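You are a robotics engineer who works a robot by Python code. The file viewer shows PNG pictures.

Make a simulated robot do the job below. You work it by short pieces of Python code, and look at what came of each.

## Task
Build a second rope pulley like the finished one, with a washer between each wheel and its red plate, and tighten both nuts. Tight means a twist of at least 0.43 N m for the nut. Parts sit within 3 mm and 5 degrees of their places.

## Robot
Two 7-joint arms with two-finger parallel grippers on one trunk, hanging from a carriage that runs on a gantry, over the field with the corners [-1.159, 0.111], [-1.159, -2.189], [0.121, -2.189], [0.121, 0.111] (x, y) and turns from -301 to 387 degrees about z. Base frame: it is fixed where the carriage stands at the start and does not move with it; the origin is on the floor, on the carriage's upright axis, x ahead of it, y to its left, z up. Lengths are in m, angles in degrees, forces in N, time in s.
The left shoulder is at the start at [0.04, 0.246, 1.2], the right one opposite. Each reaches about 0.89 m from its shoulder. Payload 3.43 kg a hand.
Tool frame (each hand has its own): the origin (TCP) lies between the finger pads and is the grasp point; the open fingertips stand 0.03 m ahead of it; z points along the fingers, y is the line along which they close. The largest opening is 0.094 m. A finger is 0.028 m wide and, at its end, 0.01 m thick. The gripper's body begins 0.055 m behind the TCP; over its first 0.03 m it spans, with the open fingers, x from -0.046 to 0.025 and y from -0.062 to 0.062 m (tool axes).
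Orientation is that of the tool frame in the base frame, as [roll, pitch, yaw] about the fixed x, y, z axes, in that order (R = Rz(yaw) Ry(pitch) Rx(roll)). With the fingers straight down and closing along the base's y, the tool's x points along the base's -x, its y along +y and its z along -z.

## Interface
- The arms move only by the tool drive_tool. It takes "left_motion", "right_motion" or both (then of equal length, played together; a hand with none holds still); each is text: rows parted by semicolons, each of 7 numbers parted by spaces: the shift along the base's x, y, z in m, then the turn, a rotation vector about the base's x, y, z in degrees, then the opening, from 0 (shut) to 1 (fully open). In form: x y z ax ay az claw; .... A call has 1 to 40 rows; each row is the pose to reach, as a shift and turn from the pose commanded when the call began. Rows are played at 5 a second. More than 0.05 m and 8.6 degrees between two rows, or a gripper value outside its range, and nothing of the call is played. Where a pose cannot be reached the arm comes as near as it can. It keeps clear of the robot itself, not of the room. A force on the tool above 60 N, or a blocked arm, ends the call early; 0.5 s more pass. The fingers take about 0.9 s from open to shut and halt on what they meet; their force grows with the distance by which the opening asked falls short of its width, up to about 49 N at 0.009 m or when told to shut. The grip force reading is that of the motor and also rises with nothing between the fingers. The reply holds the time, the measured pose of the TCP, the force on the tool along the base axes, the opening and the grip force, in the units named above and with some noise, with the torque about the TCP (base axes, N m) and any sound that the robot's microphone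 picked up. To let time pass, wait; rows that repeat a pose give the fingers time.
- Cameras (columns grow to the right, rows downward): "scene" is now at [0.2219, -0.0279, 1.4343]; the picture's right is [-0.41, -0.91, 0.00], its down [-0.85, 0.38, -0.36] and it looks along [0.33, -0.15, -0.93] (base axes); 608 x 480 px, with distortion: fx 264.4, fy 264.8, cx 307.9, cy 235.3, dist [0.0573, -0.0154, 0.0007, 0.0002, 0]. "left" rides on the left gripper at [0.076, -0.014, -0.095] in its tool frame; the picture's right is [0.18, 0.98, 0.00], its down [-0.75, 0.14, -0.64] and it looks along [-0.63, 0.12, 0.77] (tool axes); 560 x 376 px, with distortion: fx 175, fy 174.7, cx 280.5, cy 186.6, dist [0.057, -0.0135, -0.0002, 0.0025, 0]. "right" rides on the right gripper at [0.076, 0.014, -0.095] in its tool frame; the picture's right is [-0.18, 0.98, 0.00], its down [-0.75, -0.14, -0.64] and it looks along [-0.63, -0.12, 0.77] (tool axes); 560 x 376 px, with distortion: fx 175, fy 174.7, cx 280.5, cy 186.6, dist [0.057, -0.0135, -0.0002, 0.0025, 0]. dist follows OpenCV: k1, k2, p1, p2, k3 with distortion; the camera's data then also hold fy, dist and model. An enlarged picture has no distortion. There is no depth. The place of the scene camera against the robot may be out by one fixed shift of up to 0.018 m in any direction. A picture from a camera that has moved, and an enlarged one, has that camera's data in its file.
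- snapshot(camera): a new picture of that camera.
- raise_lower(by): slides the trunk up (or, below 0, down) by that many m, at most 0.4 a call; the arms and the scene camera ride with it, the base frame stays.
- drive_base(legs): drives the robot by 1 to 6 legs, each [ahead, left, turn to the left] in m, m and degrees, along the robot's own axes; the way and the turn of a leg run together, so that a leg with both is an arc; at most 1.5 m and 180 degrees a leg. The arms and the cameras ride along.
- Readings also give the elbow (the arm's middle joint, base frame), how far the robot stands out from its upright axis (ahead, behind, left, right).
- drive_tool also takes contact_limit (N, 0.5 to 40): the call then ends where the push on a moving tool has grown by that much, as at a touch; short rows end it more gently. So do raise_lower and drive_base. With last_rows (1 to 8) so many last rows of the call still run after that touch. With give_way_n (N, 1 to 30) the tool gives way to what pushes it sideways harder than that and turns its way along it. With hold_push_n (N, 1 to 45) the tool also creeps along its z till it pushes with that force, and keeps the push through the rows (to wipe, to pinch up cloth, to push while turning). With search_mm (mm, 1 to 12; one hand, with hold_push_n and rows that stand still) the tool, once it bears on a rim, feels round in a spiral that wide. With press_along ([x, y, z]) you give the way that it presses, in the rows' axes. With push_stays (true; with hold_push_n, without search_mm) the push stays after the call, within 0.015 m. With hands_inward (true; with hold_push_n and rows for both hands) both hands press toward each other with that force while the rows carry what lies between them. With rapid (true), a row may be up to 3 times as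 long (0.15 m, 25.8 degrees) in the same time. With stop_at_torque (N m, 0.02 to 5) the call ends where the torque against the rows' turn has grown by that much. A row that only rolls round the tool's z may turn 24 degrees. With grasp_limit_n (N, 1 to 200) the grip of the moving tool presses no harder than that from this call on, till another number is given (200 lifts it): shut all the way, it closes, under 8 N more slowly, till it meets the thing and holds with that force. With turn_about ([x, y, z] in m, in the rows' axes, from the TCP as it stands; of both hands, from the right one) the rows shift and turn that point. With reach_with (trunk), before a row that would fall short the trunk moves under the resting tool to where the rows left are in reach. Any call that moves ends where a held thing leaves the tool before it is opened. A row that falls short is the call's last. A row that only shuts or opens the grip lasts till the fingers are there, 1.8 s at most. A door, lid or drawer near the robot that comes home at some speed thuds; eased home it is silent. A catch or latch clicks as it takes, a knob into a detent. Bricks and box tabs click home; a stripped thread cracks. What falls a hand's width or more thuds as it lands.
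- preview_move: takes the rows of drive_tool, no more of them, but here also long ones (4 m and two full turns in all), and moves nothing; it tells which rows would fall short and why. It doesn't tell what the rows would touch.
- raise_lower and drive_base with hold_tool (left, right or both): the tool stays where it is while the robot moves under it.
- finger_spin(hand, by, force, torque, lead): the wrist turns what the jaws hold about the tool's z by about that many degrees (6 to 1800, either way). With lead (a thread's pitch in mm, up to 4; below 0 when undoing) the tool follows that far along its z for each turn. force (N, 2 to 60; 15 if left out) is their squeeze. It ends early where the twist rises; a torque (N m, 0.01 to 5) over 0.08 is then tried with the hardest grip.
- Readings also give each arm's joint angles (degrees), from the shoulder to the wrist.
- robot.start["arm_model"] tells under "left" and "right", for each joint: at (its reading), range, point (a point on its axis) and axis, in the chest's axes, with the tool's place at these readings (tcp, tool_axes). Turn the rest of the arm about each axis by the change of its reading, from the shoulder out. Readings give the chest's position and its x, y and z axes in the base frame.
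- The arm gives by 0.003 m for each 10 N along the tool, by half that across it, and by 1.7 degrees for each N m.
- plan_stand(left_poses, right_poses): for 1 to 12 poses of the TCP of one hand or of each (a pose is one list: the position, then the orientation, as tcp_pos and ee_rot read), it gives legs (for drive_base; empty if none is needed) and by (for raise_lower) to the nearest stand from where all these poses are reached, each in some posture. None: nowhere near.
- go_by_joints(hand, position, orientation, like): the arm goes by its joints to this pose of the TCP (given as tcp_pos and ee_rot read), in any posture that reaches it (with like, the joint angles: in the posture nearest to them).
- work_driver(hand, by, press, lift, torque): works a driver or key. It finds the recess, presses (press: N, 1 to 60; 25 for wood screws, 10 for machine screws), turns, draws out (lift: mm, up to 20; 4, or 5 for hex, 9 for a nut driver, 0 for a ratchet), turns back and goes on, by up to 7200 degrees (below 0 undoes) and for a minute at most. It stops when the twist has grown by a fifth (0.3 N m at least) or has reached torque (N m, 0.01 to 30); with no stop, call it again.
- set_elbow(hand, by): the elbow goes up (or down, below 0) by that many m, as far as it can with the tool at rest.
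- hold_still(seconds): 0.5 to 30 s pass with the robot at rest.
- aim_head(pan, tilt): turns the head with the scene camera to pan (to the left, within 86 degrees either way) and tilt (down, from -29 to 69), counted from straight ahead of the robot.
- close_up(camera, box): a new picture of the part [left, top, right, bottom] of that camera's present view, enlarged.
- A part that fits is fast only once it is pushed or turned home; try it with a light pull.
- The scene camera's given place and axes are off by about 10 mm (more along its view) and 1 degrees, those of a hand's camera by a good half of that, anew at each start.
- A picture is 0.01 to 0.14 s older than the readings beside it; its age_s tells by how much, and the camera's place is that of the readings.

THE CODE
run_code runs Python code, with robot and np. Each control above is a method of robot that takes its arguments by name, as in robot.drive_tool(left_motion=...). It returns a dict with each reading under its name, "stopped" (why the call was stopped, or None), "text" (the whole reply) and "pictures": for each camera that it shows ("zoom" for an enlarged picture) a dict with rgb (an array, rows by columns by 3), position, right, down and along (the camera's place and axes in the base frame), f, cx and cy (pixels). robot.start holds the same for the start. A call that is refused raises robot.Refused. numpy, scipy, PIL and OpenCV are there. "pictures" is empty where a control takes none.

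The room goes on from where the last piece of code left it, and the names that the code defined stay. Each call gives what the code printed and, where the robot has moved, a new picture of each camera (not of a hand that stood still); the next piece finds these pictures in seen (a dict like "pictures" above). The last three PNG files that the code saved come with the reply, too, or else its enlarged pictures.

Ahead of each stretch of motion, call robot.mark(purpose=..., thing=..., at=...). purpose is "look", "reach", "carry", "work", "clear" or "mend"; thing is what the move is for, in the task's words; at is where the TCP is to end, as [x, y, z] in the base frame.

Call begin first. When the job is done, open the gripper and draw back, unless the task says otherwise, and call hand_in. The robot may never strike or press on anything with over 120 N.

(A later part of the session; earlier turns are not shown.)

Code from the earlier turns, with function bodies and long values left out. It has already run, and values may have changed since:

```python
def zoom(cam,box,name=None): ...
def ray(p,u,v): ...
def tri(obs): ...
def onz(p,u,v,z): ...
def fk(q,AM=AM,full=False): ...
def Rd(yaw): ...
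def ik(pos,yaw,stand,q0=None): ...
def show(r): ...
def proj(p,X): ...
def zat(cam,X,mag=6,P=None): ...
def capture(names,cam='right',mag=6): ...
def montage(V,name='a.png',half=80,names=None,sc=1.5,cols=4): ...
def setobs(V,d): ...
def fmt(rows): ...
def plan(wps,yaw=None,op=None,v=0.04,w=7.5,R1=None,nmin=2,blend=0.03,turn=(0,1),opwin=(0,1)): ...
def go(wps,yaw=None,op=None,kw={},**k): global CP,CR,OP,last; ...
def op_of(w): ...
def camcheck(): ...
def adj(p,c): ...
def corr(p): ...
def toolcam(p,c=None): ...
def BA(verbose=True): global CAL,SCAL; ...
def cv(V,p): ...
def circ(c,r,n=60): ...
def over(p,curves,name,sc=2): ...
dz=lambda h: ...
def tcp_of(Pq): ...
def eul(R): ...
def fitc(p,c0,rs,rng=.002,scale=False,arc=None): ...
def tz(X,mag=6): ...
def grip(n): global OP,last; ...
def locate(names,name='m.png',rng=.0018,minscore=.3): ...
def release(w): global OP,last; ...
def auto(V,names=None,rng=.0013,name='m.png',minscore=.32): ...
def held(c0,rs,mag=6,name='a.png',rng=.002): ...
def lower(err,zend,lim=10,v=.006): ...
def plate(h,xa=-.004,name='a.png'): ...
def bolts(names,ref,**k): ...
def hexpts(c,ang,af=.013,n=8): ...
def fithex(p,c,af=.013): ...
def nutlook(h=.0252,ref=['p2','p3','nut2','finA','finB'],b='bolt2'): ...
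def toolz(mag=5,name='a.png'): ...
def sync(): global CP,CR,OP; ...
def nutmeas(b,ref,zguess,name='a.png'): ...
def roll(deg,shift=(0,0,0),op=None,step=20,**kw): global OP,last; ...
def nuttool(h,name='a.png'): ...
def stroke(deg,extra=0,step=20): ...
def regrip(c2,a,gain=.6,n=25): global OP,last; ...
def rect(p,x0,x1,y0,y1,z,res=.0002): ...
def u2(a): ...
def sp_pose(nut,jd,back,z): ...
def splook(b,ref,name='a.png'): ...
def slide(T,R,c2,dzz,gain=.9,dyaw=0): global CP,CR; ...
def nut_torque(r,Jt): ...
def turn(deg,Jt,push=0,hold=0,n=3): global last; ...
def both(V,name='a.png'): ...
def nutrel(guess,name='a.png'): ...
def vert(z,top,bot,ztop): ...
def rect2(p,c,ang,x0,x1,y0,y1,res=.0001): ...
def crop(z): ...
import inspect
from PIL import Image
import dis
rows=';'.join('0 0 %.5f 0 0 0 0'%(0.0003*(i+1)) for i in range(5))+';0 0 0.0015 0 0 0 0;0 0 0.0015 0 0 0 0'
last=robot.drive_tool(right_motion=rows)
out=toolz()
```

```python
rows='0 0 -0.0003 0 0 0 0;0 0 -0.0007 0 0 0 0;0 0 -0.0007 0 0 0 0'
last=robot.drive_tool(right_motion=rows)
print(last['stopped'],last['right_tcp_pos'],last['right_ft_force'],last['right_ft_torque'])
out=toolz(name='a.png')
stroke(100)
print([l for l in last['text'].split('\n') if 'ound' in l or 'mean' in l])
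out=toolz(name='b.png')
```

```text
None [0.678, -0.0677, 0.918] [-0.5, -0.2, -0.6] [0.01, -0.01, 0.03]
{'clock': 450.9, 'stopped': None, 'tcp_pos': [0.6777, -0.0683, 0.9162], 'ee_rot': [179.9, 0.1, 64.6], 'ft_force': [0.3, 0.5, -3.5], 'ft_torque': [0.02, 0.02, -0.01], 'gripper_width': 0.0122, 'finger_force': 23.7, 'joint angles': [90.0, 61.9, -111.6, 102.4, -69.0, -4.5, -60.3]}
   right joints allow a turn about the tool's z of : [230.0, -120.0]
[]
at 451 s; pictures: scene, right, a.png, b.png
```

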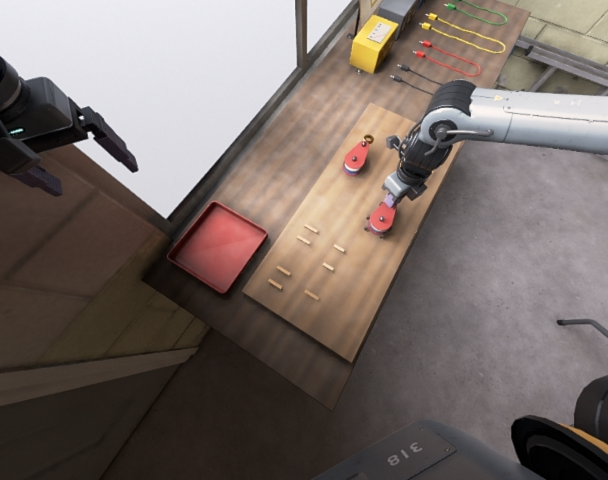

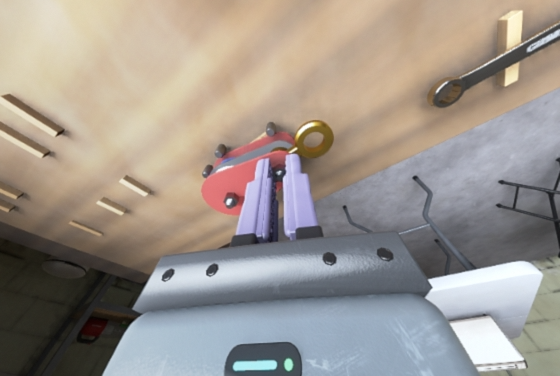

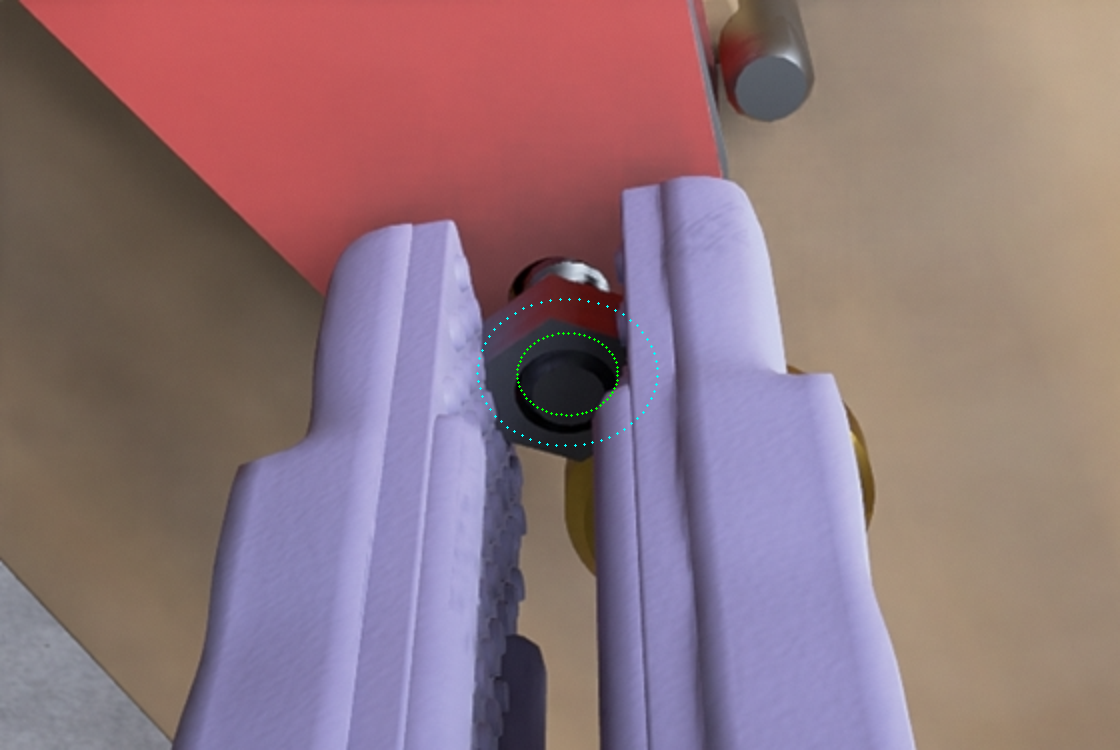

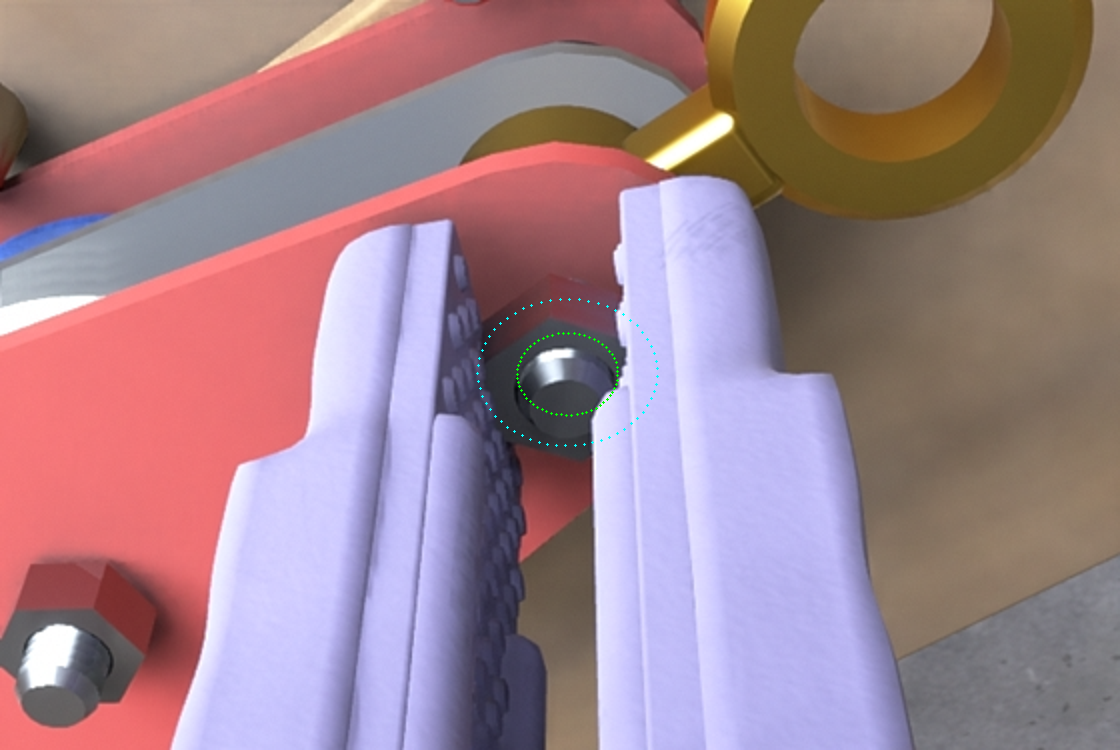

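```python
dis.dis(stroke)
dis.dis(regrip)
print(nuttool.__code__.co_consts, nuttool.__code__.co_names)
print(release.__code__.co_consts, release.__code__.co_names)
```

```text
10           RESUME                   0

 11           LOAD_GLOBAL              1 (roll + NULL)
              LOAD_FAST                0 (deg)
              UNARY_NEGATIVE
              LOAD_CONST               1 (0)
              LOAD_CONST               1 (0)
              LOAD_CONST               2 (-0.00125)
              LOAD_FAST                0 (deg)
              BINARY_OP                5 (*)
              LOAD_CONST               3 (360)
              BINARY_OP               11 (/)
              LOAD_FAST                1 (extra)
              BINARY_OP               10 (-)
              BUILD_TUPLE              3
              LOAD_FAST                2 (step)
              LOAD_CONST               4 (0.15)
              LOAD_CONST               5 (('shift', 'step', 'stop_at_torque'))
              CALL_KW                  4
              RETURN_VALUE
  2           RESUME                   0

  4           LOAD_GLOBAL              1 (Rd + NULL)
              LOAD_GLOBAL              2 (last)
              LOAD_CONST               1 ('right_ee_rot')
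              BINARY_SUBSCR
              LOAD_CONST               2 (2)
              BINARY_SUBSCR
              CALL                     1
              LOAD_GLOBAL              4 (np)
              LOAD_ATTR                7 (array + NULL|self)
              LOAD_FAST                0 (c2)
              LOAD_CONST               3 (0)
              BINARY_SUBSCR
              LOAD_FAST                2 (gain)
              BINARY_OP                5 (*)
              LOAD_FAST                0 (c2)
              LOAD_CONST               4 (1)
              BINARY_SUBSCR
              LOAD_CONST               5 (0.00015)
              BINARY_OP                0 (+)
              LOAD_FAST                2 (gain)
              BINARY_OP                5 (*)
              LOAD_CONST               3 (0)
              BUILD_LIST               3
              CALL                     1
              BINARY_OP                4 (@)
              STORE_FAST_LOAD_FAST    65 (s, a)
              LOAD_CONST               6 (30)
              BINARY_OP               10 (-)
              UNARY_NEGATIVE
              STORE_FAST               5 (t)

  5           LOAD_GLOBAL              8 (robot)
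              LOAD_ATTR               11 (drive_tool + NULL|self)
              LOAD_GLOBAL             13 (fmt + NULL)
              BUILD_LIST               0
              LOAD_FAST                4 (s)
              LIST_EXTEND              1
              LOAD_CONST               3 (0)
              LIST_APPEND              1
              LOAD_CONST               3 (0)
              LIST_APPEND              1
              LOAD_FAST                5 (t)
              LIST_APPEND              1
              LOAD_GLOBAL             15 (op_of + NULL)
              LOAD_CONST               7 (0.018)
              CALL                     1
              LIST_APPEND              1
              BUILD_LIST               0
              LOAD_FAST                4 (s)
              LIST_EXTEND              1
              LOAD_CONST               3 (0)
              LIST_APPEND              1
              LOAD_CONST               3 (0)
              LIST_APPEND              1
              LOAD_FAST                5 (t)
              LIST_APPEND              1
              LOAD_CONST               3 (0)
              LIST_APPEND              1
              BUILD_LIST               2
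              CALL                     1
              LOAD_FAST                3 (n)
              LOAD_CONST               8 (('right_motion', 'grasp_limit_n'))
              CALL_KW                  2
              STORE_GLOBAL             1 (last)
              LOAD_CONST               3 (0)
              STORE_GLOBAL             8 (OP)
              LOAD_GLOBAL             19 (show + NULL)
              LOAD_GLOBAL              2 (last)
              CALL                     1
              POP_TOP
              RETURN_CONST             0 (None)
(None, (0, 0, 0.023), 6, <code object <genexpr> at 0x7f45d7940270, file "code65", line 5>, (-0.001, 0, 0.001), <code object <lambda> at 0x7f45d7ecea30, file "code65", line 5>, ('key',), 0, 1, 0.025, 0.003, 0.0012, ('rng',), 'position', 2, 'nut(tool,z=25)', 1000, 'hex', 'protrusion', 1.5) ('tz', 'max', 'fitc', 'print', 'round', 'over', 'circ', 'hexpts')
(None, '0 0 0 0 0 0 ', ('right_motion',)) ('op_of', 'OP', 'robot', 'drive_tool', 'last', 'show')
at 451 s; pictures: none, as the robot has not moved
```

```python
robot.mark(purpose='work',thing="nut of the eye's bolt",at=[0.6775,-0.068,0.912])
def snd(): 
    s=[l for l in last['text'].split('\n') if 'sound' in l.lower() or 'heard' in l.lower() or 'crack' in l.lower() or 'click' in l.lower()]
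    if s: print('SOUND',s)
stroke(200,extra=0.0007); snd()
tot=300
release(.022); snd()
c2,a,h=nuttool(0.0034,'a.png'); print(tot,h)
```

```text
{'clock': 453.3, 'stopped': None, 'tcp_pos': [0.6774, -0.068, 0.9144], 'ee_rot': [179.9, 0.1, -135.3], 'ft_force': [-1.9, 0.1, 1.0], 'ft_torque': [-0.05, -0.01, 0.01], 'gripper_width': 0.0122, 'finger_force': 23.1, 'joint angles': [77.5, 63.3, -95.0, 101.3, -75.0, -8.6, 137.1]}
   right joints allow a turn about the tool's z of : [30.0, -320.0]
{'clock': 454.3, 'stopped': None, 'tcp_pos': [0.6781, -0.0671, 0.9164], 'ee_rot': [179.8, 0.1, -135.4], 'ft_force': [-0.1, 0.9, -0.1], 'ft_torque': [0.0, -0.01, 0.0], 'gripper_width': 0.0221, 'finger_force': 0.0, 'joint angles': [77.6, 63.4, -94.9, 101.4, -75.2, -8.6, 137.2]}
   left_mean force : [-0.04, 0.24, 0.3]
   right_mean force : [-0.01, 0.18, -0.73]
   right joints allow a turn about the tool's z of : [30.0, -320.0]
nut(tool,z=25) [-0.58 -0.2  25.  ] hex 30.3 0.58 protrusion 3.09 0.48
300 0.003086035931684404
at 454 s; pictures: scene, right, a.png
```

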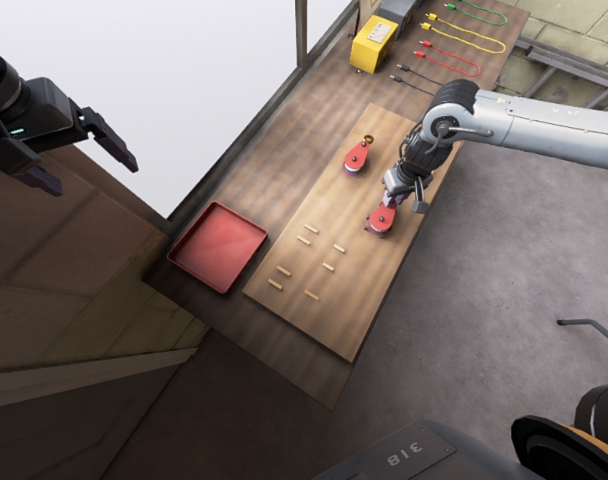

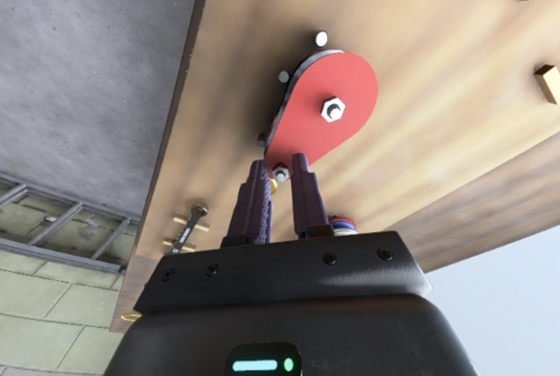

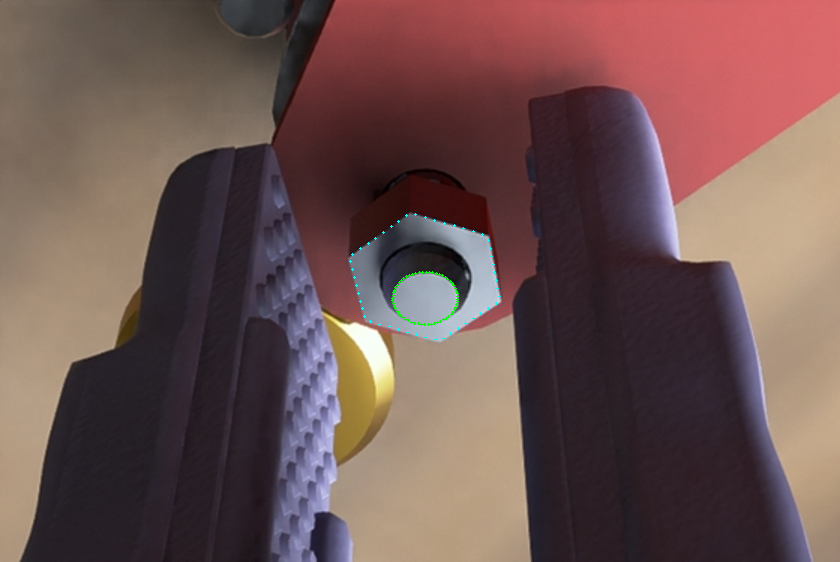

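```python
for i in range(3):
    roll(240)
    c2,a,h=nuttool(h,'a.png')
    if np.hypot(c2[0],c2[1])>0.003 or abs(a-30)>10: print('odd'); break
    regrip(c2+np.array([.0004,0,0]),a,gain=.4,n=25)
    stroke(240); snd(); tot+=240
    st=last['stopped']
    release(.022)
    c2,a,h=nuttool(h+.00084,'b.png'); print('TOT',tot,h)
    if st: break
```

```text
{'clock': 457.2, 'stopped': None, 'tcp_pos': [0.6776, -0.0698, 0.9149], 'ee_rot': [-180.0, 0.1, 104.6], 'ft_force': [0.3, -0.2, 0.4], 'ft_torque': [0.03, -0.02, -0.01], 'gripper_width': 0.0221, 'finger_force': 0.0, 'joint angles': [93.0, 61.4, -116.0, 102.7, -66.9, -3.6, -99.8]}
   right joints allow a turn about the tool's z of : [270.0, -80.0]
nut(tool,z=25) [-2.63  1.23 25.  ] hex 36.6 0.33 protrusion 4.12 0.18
{'clock': 458.3, 'stopped': None, 'tcp_pos': [0.6781, -0.0703, 0.9151], 'ee_rot': [-180.0, 0.0, 98.1], 'ft_force': [-1.2, -0.3, 0.2], 'ft_torque': [0.04, 0.02, -0.03], 'gripper_width': 0.0127, 'finger_force': 16.4, 'joint angles': [92.4, 61.7, -115.1, 102.6, -67.3, -3.8, -93.4]}
   right joints allow a turn about the tool's z of : [270.0, -80.0]
{'clock': 461.2, 'stopped': None, 'tcp_pos': [0.679, -0.0668, 0.9161], 'ee_rot': [179.8, 0.2, -142.1], 'ft_force': [1.7, 1.5, -0.1], 'ft_torque': [0.05, -0.01, -0.01], 'gripper_width': 0.0126, 'finger_force': 23.4, 'joint angles': [76.8, 63.4, -94.1, 101.0, -75.2, -8.8, 143.3]}
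   right joints allow a turn about the tool's z of : [30.0, -320.0]
{'clock': 461.9, 'stopped': None, 'tcp_pos': [0.6774, -0.0697, 0.9148], 'ee_rot': [179.8, 0.1, -142.0], 'ft_force': [0.3, 0.1, -0.1], 'ft_torque': [-0.02, 0.02, -0.03], 'gripper_width': 0.0223, 'finger_force': 0.1, 'joint angles': [76.8, 63.5, -94.1, 101.2, -75.2, -8.9, 143.6]}
   left_mean force : [-0.11, 0.01, 0.18]
   right_mean force : [0.9, 0.94, -0.32]
   right joints allow a turn about the tool's z of : [30.0, -320.0]
nut(tool,z=25) [-1.69  0.45 25.  ] hex 30.0 0.47 protrusion 4.08 0.33
TOT 540 0.004084925792372955
{'clock': 464.8, 'stopped': None, 'tcp_pos': [0.6791, -0.0685, 0.9143], 'ee_rot': [180.0, 0.0, 98.2], 'ft_force': [-1.2, -0.8, -0.1], 'ft_torque': [-0.03, 0.03, 0.01], 'gripper_width': 0.0223, 'finger_force': 0.0, 'joint angles': [93.1, 61.2, -116.4, 102.4, -66.5, -3.6, -93.4]}
   right joints allow a turn about the tool's z of : [270.0, -80.0]
nut(tool,z=25) [-2.03 -1.82 25.  ] hex 30.2 0.3 protrusion 4.07 0.32
{'clock': 465.8, 'stopped': None, 'tcp_pos': [0.6764, -0.07, 0.9149], 'ee_rot': [179.9, 0.0, 97.8], 'ft_force': [-0.5, 0.3, 1.5], 'ft_torque': [-0.01, -0.02, -0.02], 'gripper_width': 0.0124, 'finger_force': 23.2, 'joint angles': [93.0, 61.4, -116.3, 102.8, -66.6, -3.8, -92.8]}
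   right joints allow a turn about the tool's z of : [270.0, -80.0]
{'clock': 468.6, 'stopped': None, 'tcp_pos': [0.6769, -0.0696, 0.9148], 'ee_rot': [179.6, 0.2, -142.0], 'ft_force': [0.4, 0.8, -0.3], 'ft_torque': [-0.03, 0.04, 0.01], 'gripper_width': 0.0123, 'finger_force': 23.0, 'joint angles': [77.1, 63.5, -94.8, 101.2, -74.6, -8.7, 143.3]}
   right joints allow a turn about the tool's z of : [30.0, -320.0]
{'clock': 469.4, 'stopped': None, 'tcp_pos': [0.6769, -0.0696, 0.9147], 'ee_rot': [179.8, 0.1, -142.0], 'ft_force': [0.3, -0.1, 0.1], 'ft_torque': [-0.02, 0.01, -0.02], 'gripper_width': 0.0223, 'finger_force': 0.1, 'joint angles': [77.1, 63.5, -94.8, 101.1, -74.7, -8.7, 143.3]}
   left_mean force : [-0.04, -0.08, -0.23]
   right_mean force : [0.08, 0.36, -0.28]
   right joints allow a turn about the tool's z of : [30.0, -320.0]
nut(tool,z=25) [-1.41  0.77 25.  ] hex 30.0 0.48 protrusion 4.9 0.37
TOT 780 0.00490306573839832
{'clock': 472.3, 'stopped': None, 'tcp_pos': [0.6759, -0.0696, 0.9148], 'ee_rot': [179.6, 0.3, 98.3], 'ft_force': [0.0, -0.3, -0.1], 'ft_torque': [0.02, -0.01, 0.02], 'gripper_width': 0.0223, 'finger_force': 0.0, 'joint angles': [93.1, 61.2, -116.1, 102.9, -67.0, -4.0, -92.9]}
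   right joints allow a turn about the tool's z of : [270.0, -80.0]
nut(tool,z=25) [-0.67 -0.14 25.  ] hex 29.5 0.33 protrusion 4.94 0.32
{'clock': 473.3, 'stopped': None, 'tcp_pos': [0.676, -0.0695, 0.9149], 'ee_rot': [179.7, 0.2, 98.3], 'ft_force': [0.4, -0.6, -0.1], 'ft_torque': [0.0, 0.06, 0.07], 'gripper_width': 0.0122, 'finger_force': 23.1, 'joint angles': [93.0, 61.3, -116.0, 102.9, -67.0, -4.0, -93.0]}
   right joints allow a turn about the tool's z of : [270.0, -80.0]
{'clock': 476.1, 'stopped': None, 'tcp_pos': [0.6775, -0.0687, 0.9136], 'ee_rot': [179.7, 0.2, -141.7], 'ft_force': [0.8, 2.7, -0.1], 'ft_torque': [0.12, -0.01, 0.02], 'gripper_width': 0.0122, 'finger_force': 22.1, 'joint angles': [76.5, 63.5, -94.0, 101.1, -74.9, -8.9, 143.1]}
   right joints allow a turn about the tool's z of : [30.0, -320.0]
{'clock': 476.9, 'stopped': None, 'tcp_pos': [0.6779, -0.0698, 0.9127], 'ee_rot': [179.9, 0.1, -141.8], 'ft_force': [0.0, -1.5, 1.6], 'ft_torque': [-0.04, 0.03, 0.0], 'gripper_width': 0.0226, 'finger_force': 0.2, 'joint angles': [76.5, 63.6, -94.1, 101.3, -75.0, -9.0, 143.2]}
   left_mean force : [0.19, 0.0, 0.18]
   right_mean force : [0.15, 0.97, 1.43]
   right joints allow a turn about the tool's z of : [30.0, -320.0]
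nut(tool,z=25) [-2.2  1.3 25. ] hex 31.1 0.47 protrusion 5.77 0.42
TOT 1020 0.005771020490719904
at 477 s; pictures: scene, right, a.png, b.png
```

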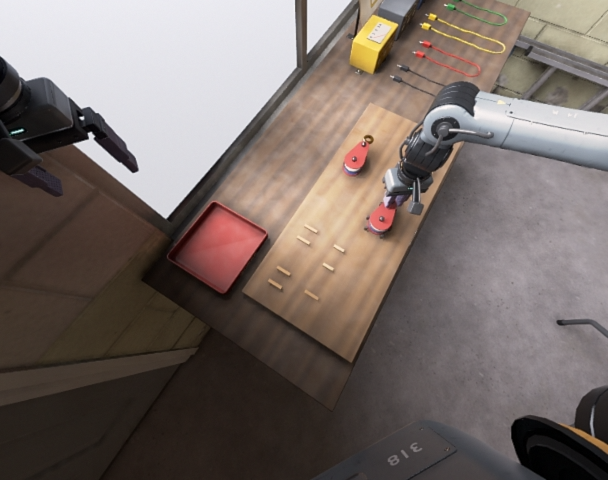

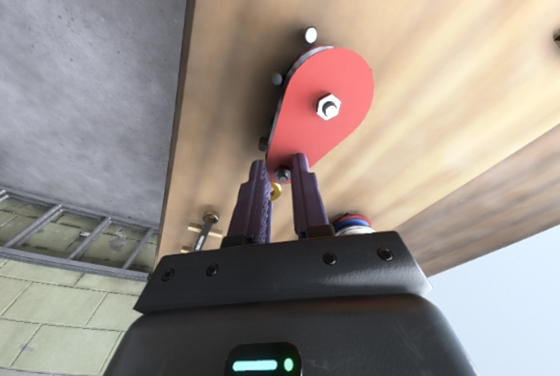

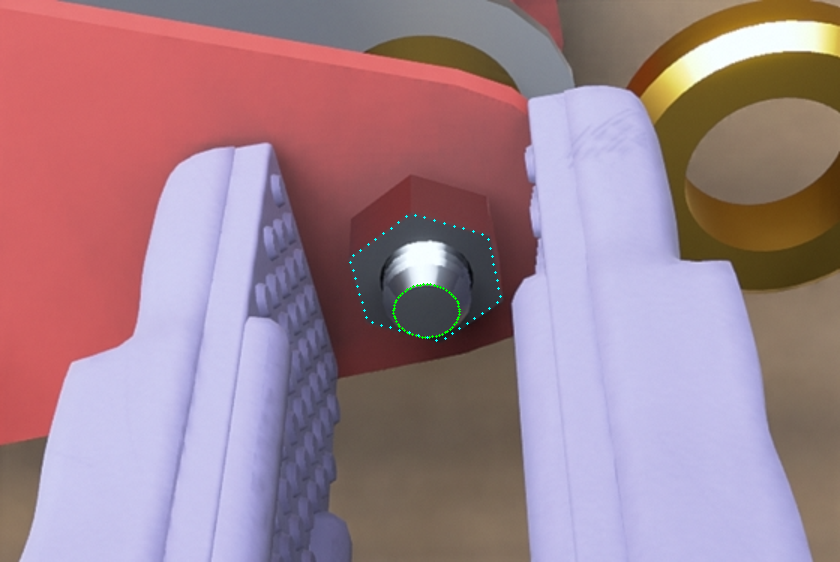

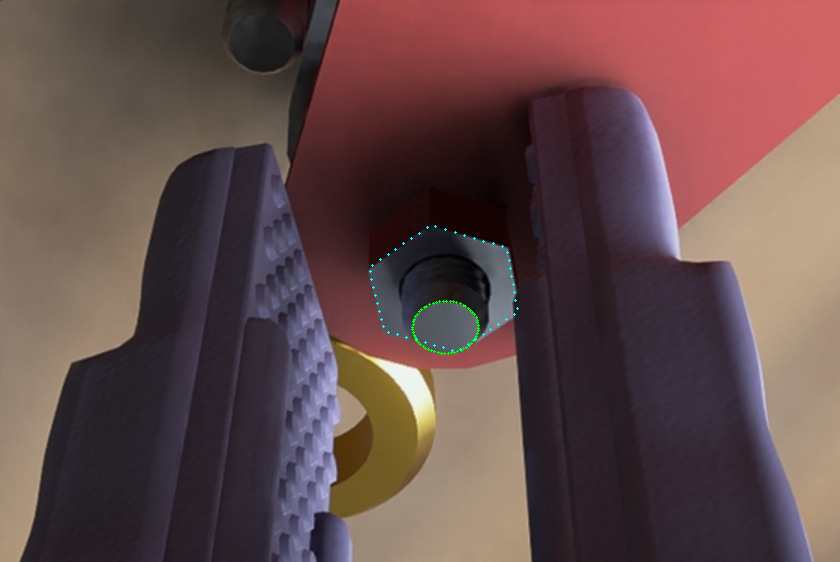

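```python
o=op_of(.022)
rows=[[0,0,.002,0,0,0,o]]+[[0,0,.002,0,0,20*(i+1),o] for i in range(12)]
last=robot.drive_tool(right_motion=fmt(rows)); show(last)
c2,a,h=nuttool(h,'a.png')
```

```text
{'clock': 480.0, 'stopped': None, 'tcp_pos': [0.6772, -0.0695, 0.9154], 'ee_rot': [-179.9, 0.0, 98.5], 'ft_force': [-0.5, 0.0, 0.2], 'ft_torque': [-0.01, 0.03, -0.03], 'gripper_width': 0.0226, 'finger_force': 0.1, 'joint angles': [92.2, 61.6, -115.2, 102.6, -67.0, -3.9, -93.8]}
   right joints allow a turn about the tool's z of : [270.0, -80.0]
nut(tool,z=25) [ 1.81 -0.06 25.  ] hex 31.5 0.35 protrusion 5.58 0.32
at 480 s; pictures: scene, right, a.png
```

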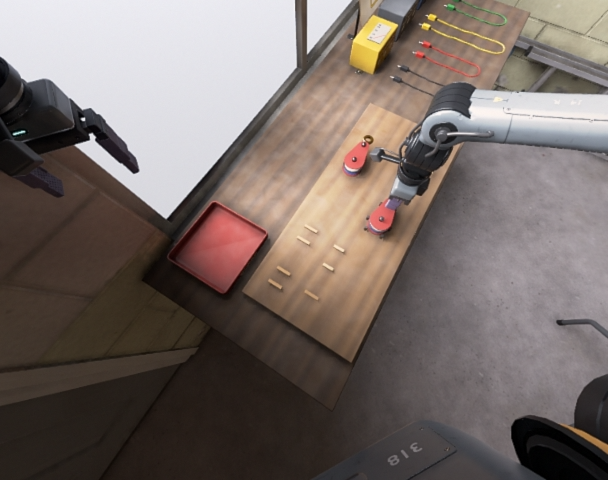

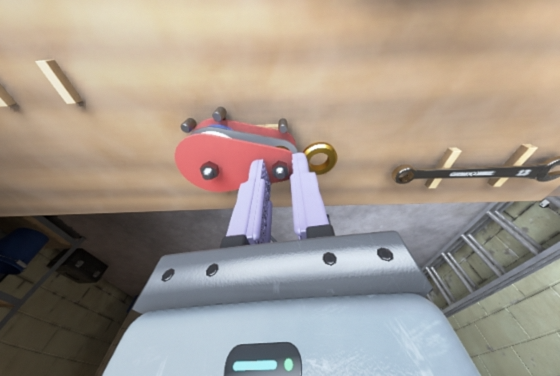

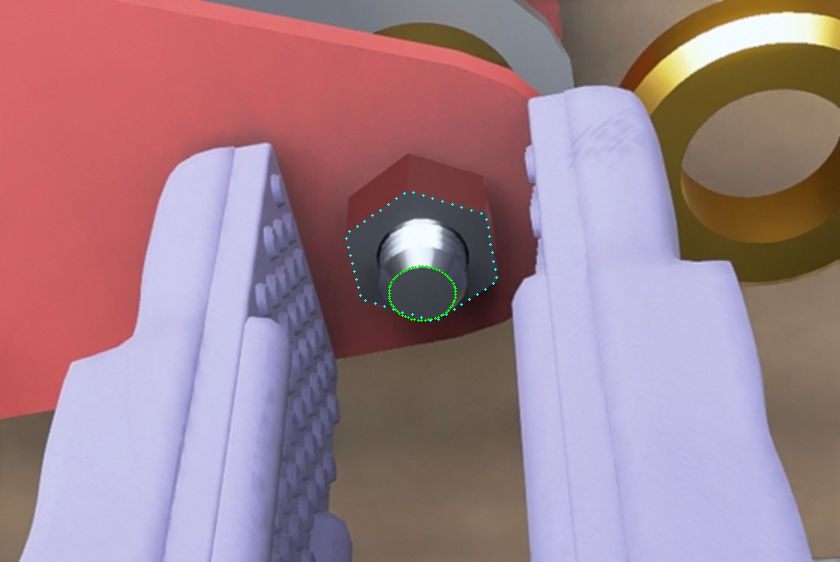

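```python
regrip(c2-np.array([.0004,0,0]),a,gain=.4,n=25)
stroke(240,step=16); snd(); tot+=240
st=last['stopped']
if not st:
    release(.022)
    c2,a,h=nuttool(.0065,'b.png'); print('TOT',tot,h)
```

```text
{'clock': 480.9, 'stopped': None, 'tcp_pos': [0.6771, -0.0691, 0.9154], 'ee_rot': [180.0, 0.0, 97.1], 'ft_force': [-0.1, -0.1, -0.1], 'ft_torque': [-0.01, 0.02, 0.04], 'gripper_width': 0.0121, 'finger_force': 25.0, 'joint angles': [92.0, 61.6, -114.9, 102.6, -67.1, -4.0, -92.4]}
   right joints allow a turn about the tool's z of : [270.0, -80.0]
{'clock': 484.4, 'stopped': None, 'tcp_pos': [0.6778, -0.0681, 0.9164], 'ee_rot': [179.7, 0.3, -143.6], 'ft_force': [1.1, 2.4, 0.5], 'ft_torque': [0.12, -0.01, 0.0], 'gripper_width': 0.012, 'finger_force': 24.3, 'joint angles': [76.4, 63.6, -93.7, 101.4, -75.2, -9.0, 144.9]}
   right joints allow a turn about the tool's z of : [30.0, -320.0]
{'clock': 485.1, 'stopped': None, 'tcp_pos': [0.6768, -0.0707, 0.914], 'ee_rot': [179.7, 0.2, -143.0], 'ft_force': [-0.5, -0.2, -0.3], 'ft_torque': [0.04, -0.02, 0.0], 'gripper_width': 0.0226, 'finger_force': 0.0, 'joint angles': [76.4, 63.7, -93.7, 101.6, -75.1, -9.1, 144.6]}
   left_mean force : [0.23, -0.09, -0.39]
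   right_mean force : [0.69, 0.99, 0.03]
   right joints allow a turn about the tool's z of : [30.0, -320.0]
nut(tool,z=25) [-0.11  0.81 25.  ] hex 30.0 0.47 protrusion 6.38 0.4
TOT 1260 0.00638016066503292
at 485 s; pictures: scene, right, b.png
```

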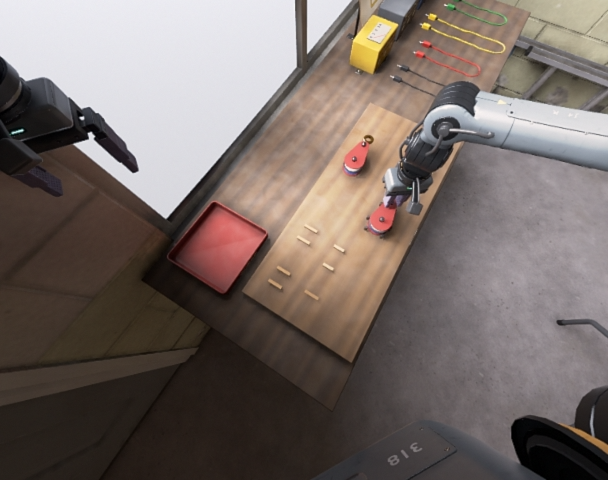

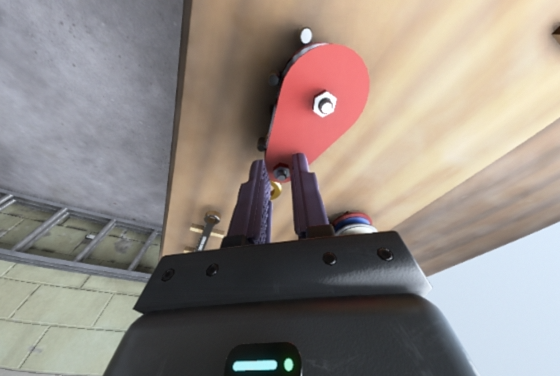

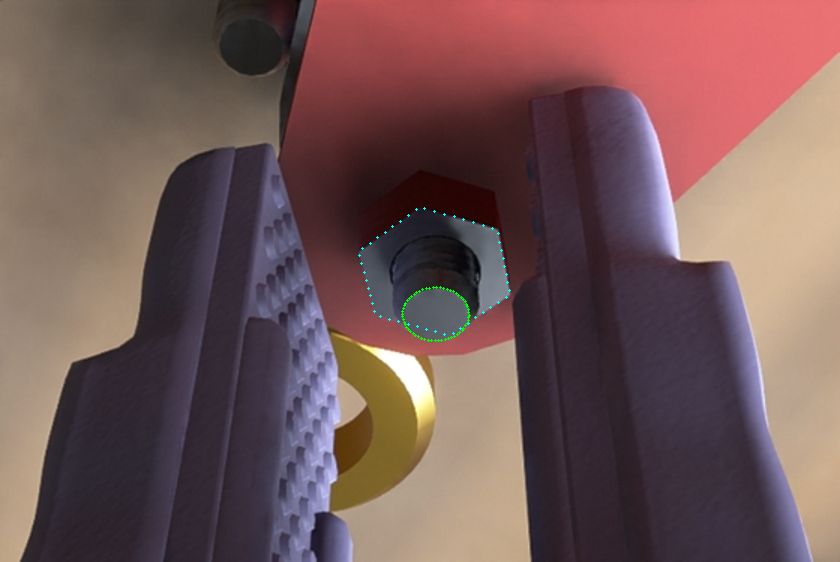

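```python
roll(240)
c2,a,h=nuttool(.0065,'a.png')
regrip(c2-np.array([.0004,0,0]),a,gain=.4,n=200)
y0=last['right_ee_rot'][2]
roll(-240,shift=(0,0,-.0008),step=7,stop_at_torque=0.12); snd()
print('turned',(y0-last['right_ee_rot'][2])%360)
out=toolz(name='b.png')
```

```text
{'clock': 488.0, 'stopped': None, 'tcp_pos': [0.6778, -0.0698, 0.9139], 'ee_rot': [179.8, 0.2, 97.0], 'ft_force': [0.0, 0.5, -0.2], 'ft_torque': [-0.01, 0.0, 0.0], 'gripper_width': 0.0226, 'finger_force': 0.0, 'joint angles': [93.0, 61.3, -116.4, 102.7, -66.6, -3.9, -92.0]}
   right joints allow a turn about the tool's z of : [270.0, -80.0]
nut(tool,z=25) [ 0.62 -1.93 25.  ] hex 29.1 0.33 protrusion 6.4 0.34
{'clock': 488.9, 'stopped': None, 'tcp_pos': [0.6771, -0.0682, 0.9145], 'ee_rot': [179.8, 0.3, 97.8], 'ft_force': [-0.2, 0.7, 0.6], 'ft_torque': [0.01, 0.0, 0.01], 'gripper_width': 0.0118, 'finger_force': 48.9, 'joint angles': [93.0, 61.2, -116.4, 102.7, -66.6, -3.8, -92.7]}
   right joints allow a turn about the tool's z of : [270.0, -80.0]
{'clock': 495.4, 'stopped': 'stopped in row 28 (right hand): the torque grew by the amount asked; the commanded pose is now the measured one', 'tcp_pos': [0.6758, -0.0683, 0.9126], 'ee_rot': [180.0, 0.1, -90.7], 'ft_force': [-1.5, 1.6, 0.1], 'ft_torque': [0.0, -0.02, -0.02], 'gripper_width': 0.0117, 'finger_force': 49.3, 'joint angles': [79.9, 63.3, -98.5, 101.7, -73.5, -7.9, 93.0]}
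   right joints allow a turn about the tool's z of : [80.0, -270.0]
   stopped in row 28 (right hand) : the torque grew by the amount asked; the commanded pose is now the measured one
turned 188.5
at 495 s; pictures: scene, right, a.png, b.png
```

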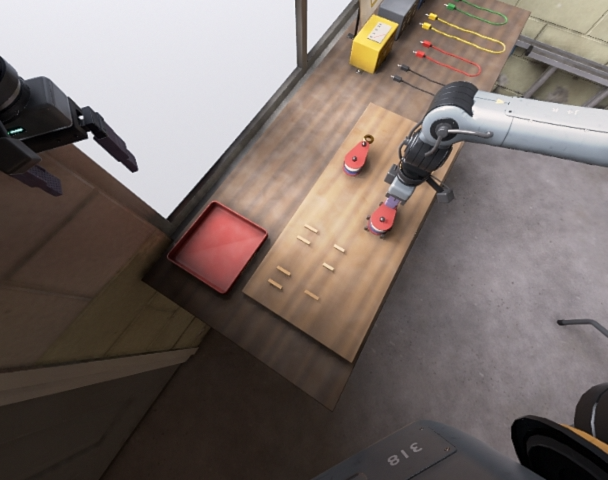

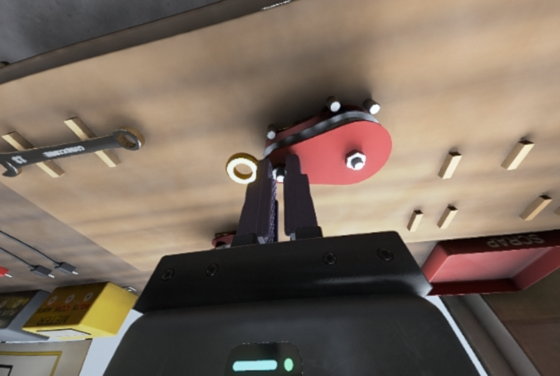

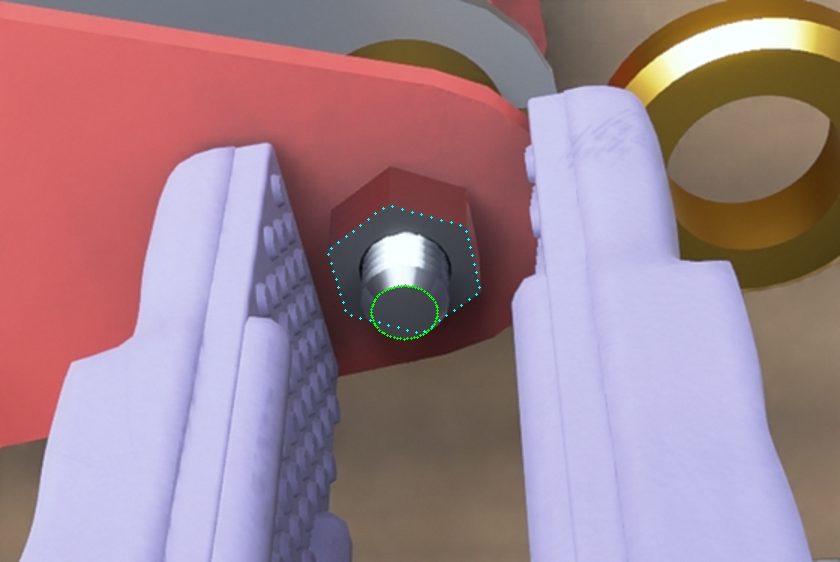

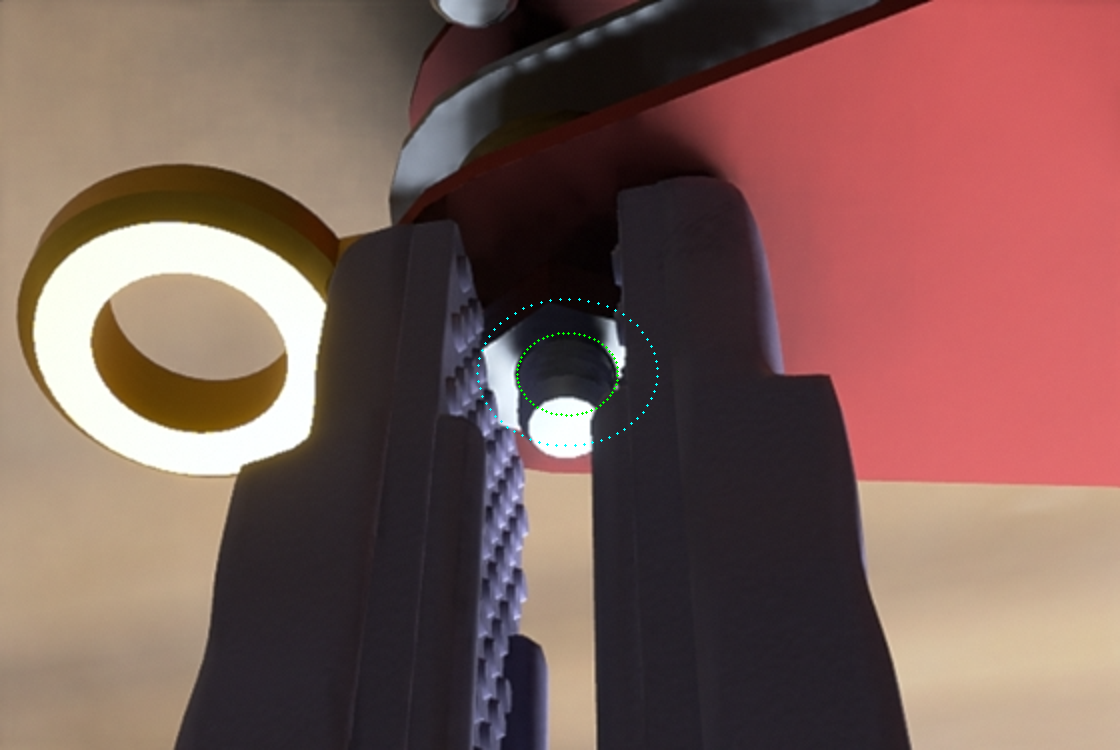

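```python
def mt(n=6):
    T=[robot.snapshot(camera='right') for _ in range(1)]
    return T
for i in range(10):
    last=robot.drive_tool(right_motion='0 0 0 0 0 -2.5 0')
    print(last['right_ee_rot'][2],last['right_ft_torque'],last['right_ft_force'],last['right_gripper_width']); snd()
    if last['right_ft_torque'][2]>0.3: break
out=toolz(name='b.png')
```

```text
-93.0 [0.07, 0.01, 0.07] [-0.6, 2.3, 0.0] 0.0118
-95.4 [0.07, 0.09, 0.1] [-0.7, 2.2, 1.2] 0.0118
-97.8 [0.12, 0.02, 0.14] [1.2, 3.2, 1.1] 0.0118
-100.4 [0.05, 0.02, 0.13] [-0.8, 0.1, -0.1] 0.0118
-102.8 [0.03, 0.03, 0.17] [-0.5, 1.0, 1.0] 0.0118
-105.3 [-0.02, -0.01, 0.16] [-1.1, 2.7, -0.4] 0.0118
-108.0 [-0.04, -0.03, 0.15] [0.4, 1.2, 0.4] 0.0118
-110.4 [-0.04, -0.04, 0.11] [-1.7, 0.0, -0.2] 0.0118
-112.7 [-0.07, 0.02, 0.14] [-1.8, 1.8, 1.1] 0.0118
-115.3 [-0.03, 0.02, 0.18] [-0.2, 1.6, -0.5] 0.0118
at 500 s; pictures: scene, right, b.png
```

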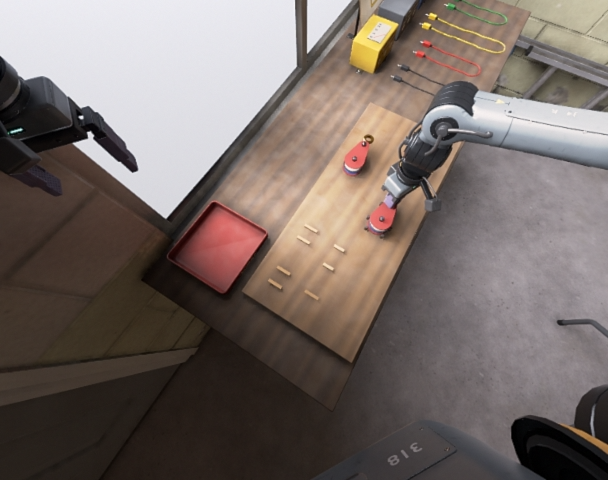

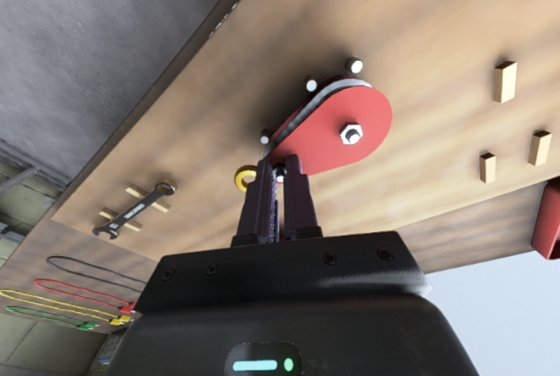

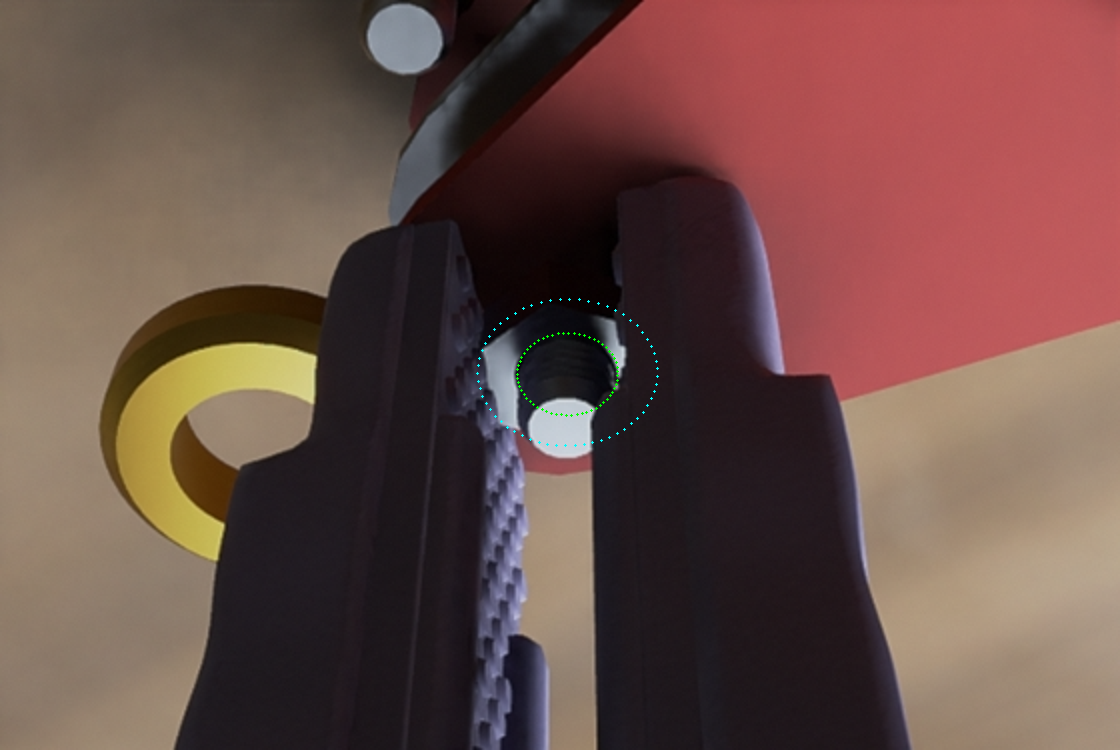

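```python
for i in range(9):
    last=robot.drive_tool(right_motion='0 0 0 0 0 -2.5 0;0 0 0 0 0 -5 0')
    print(last['right_ee_rot'][2],last['right_ft_torque'],last['right_ft_force'],last['right_gripper_width'],last['right_joint angles'][6]); snd()
    if last['right_ft_torque'][2]>0.3: break
out=toolz(name='b.png')
```

```text
-120.6 [-0.02, -0.03, 0.21] [-0.3, -0.2, 0.7] 0.0118 122.5
-125.4 [-0.02, 0.0, 0.1] [1.2, 2.1, 0.1] 0.0118 127.2
-130.5 [-0.03, -0.01, 0.11] [0.2, 0.6, 0.6] 0.0118 132.3
-135.6 [-0.06, -0.03, 0.07] [1.1, 0.1, 0.0] 0.0118 137.7
-140.4 [0.03, -0.03, 0.1] [0.5, -0.8, 0.8] 0.0118 142.4
-145.4 [0.0, -0.03, 0.2] [-0.2, -0.3, 0.2] 0.0118 147.3
-150.6 [0.01, -0.01, 0.12] [-0.2, 0.1, 0.8] 0.0118 152.5
-155.6 [0.0, 0.0, 0.12] [0.3, -0.8, 0.9] 0.0118 157.4
-160.4 [-0.11, 0.2, 0.12] [-1.9, -1.5, 0.5] 0.0118 162.1
at 506 s; pictures: scene, right, b.png
```

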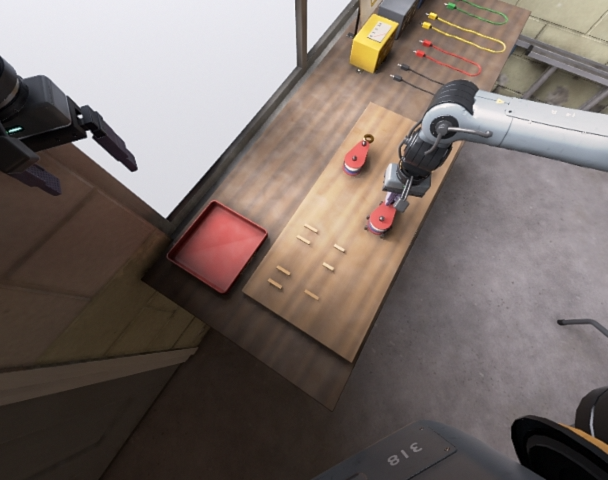

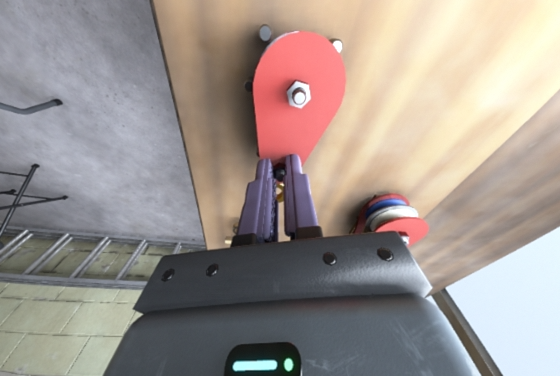

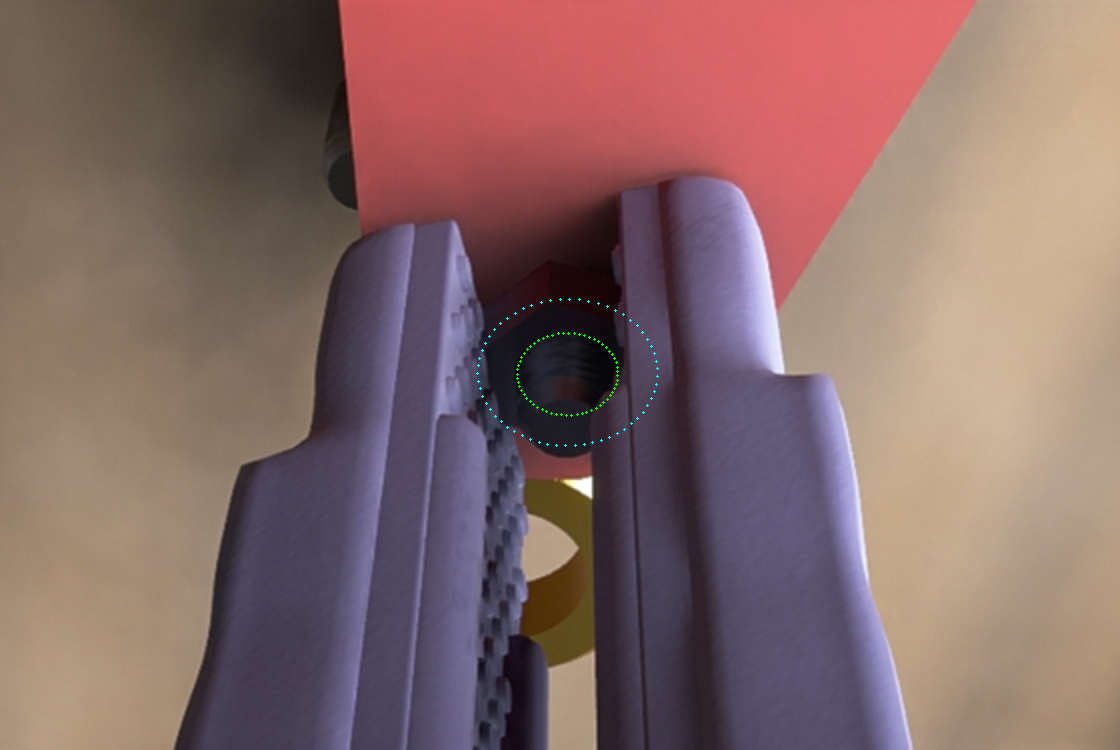

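```python
tot=1518
o=op_of(.022)
last=robot.drive_tool(right_motion=fmt([[0,0,0,0,0,0,o],[0,0,.001,0,0,0,o]])); OP=o; show(last); snd()
c2,a,h=nuttool(.0074,'a.png')
P160=robot.close_up(camera='right',box=[220,10,380,200])['pictures']['zoom']
Image.fromarray(P160['rgb']).save('b.png')
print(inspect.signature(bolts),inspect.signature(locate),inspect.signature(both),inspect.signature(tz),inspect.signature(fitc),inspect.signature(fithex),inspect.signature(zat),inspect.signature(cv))
```

```text
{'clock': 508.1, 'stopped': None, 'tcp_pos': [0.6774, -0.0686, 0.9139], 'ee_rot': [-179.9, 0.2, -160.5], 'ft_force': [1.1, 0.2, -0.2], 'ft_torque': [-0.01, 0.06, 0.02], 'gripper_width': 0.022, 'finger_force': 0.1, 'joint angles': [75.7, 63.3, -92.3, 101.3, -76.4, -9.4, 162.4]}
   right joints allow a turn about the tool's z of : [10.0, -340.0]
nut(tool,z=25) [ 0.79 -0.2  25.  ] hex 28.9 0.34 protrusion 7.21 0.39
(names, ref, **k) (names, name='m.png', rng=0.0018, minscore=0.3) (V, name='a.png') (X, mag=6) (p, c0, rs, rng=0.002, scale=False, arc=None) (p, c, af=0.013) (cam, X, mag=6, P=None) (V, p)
at 508 s; pictures: scene, right, a.png, b.png
```

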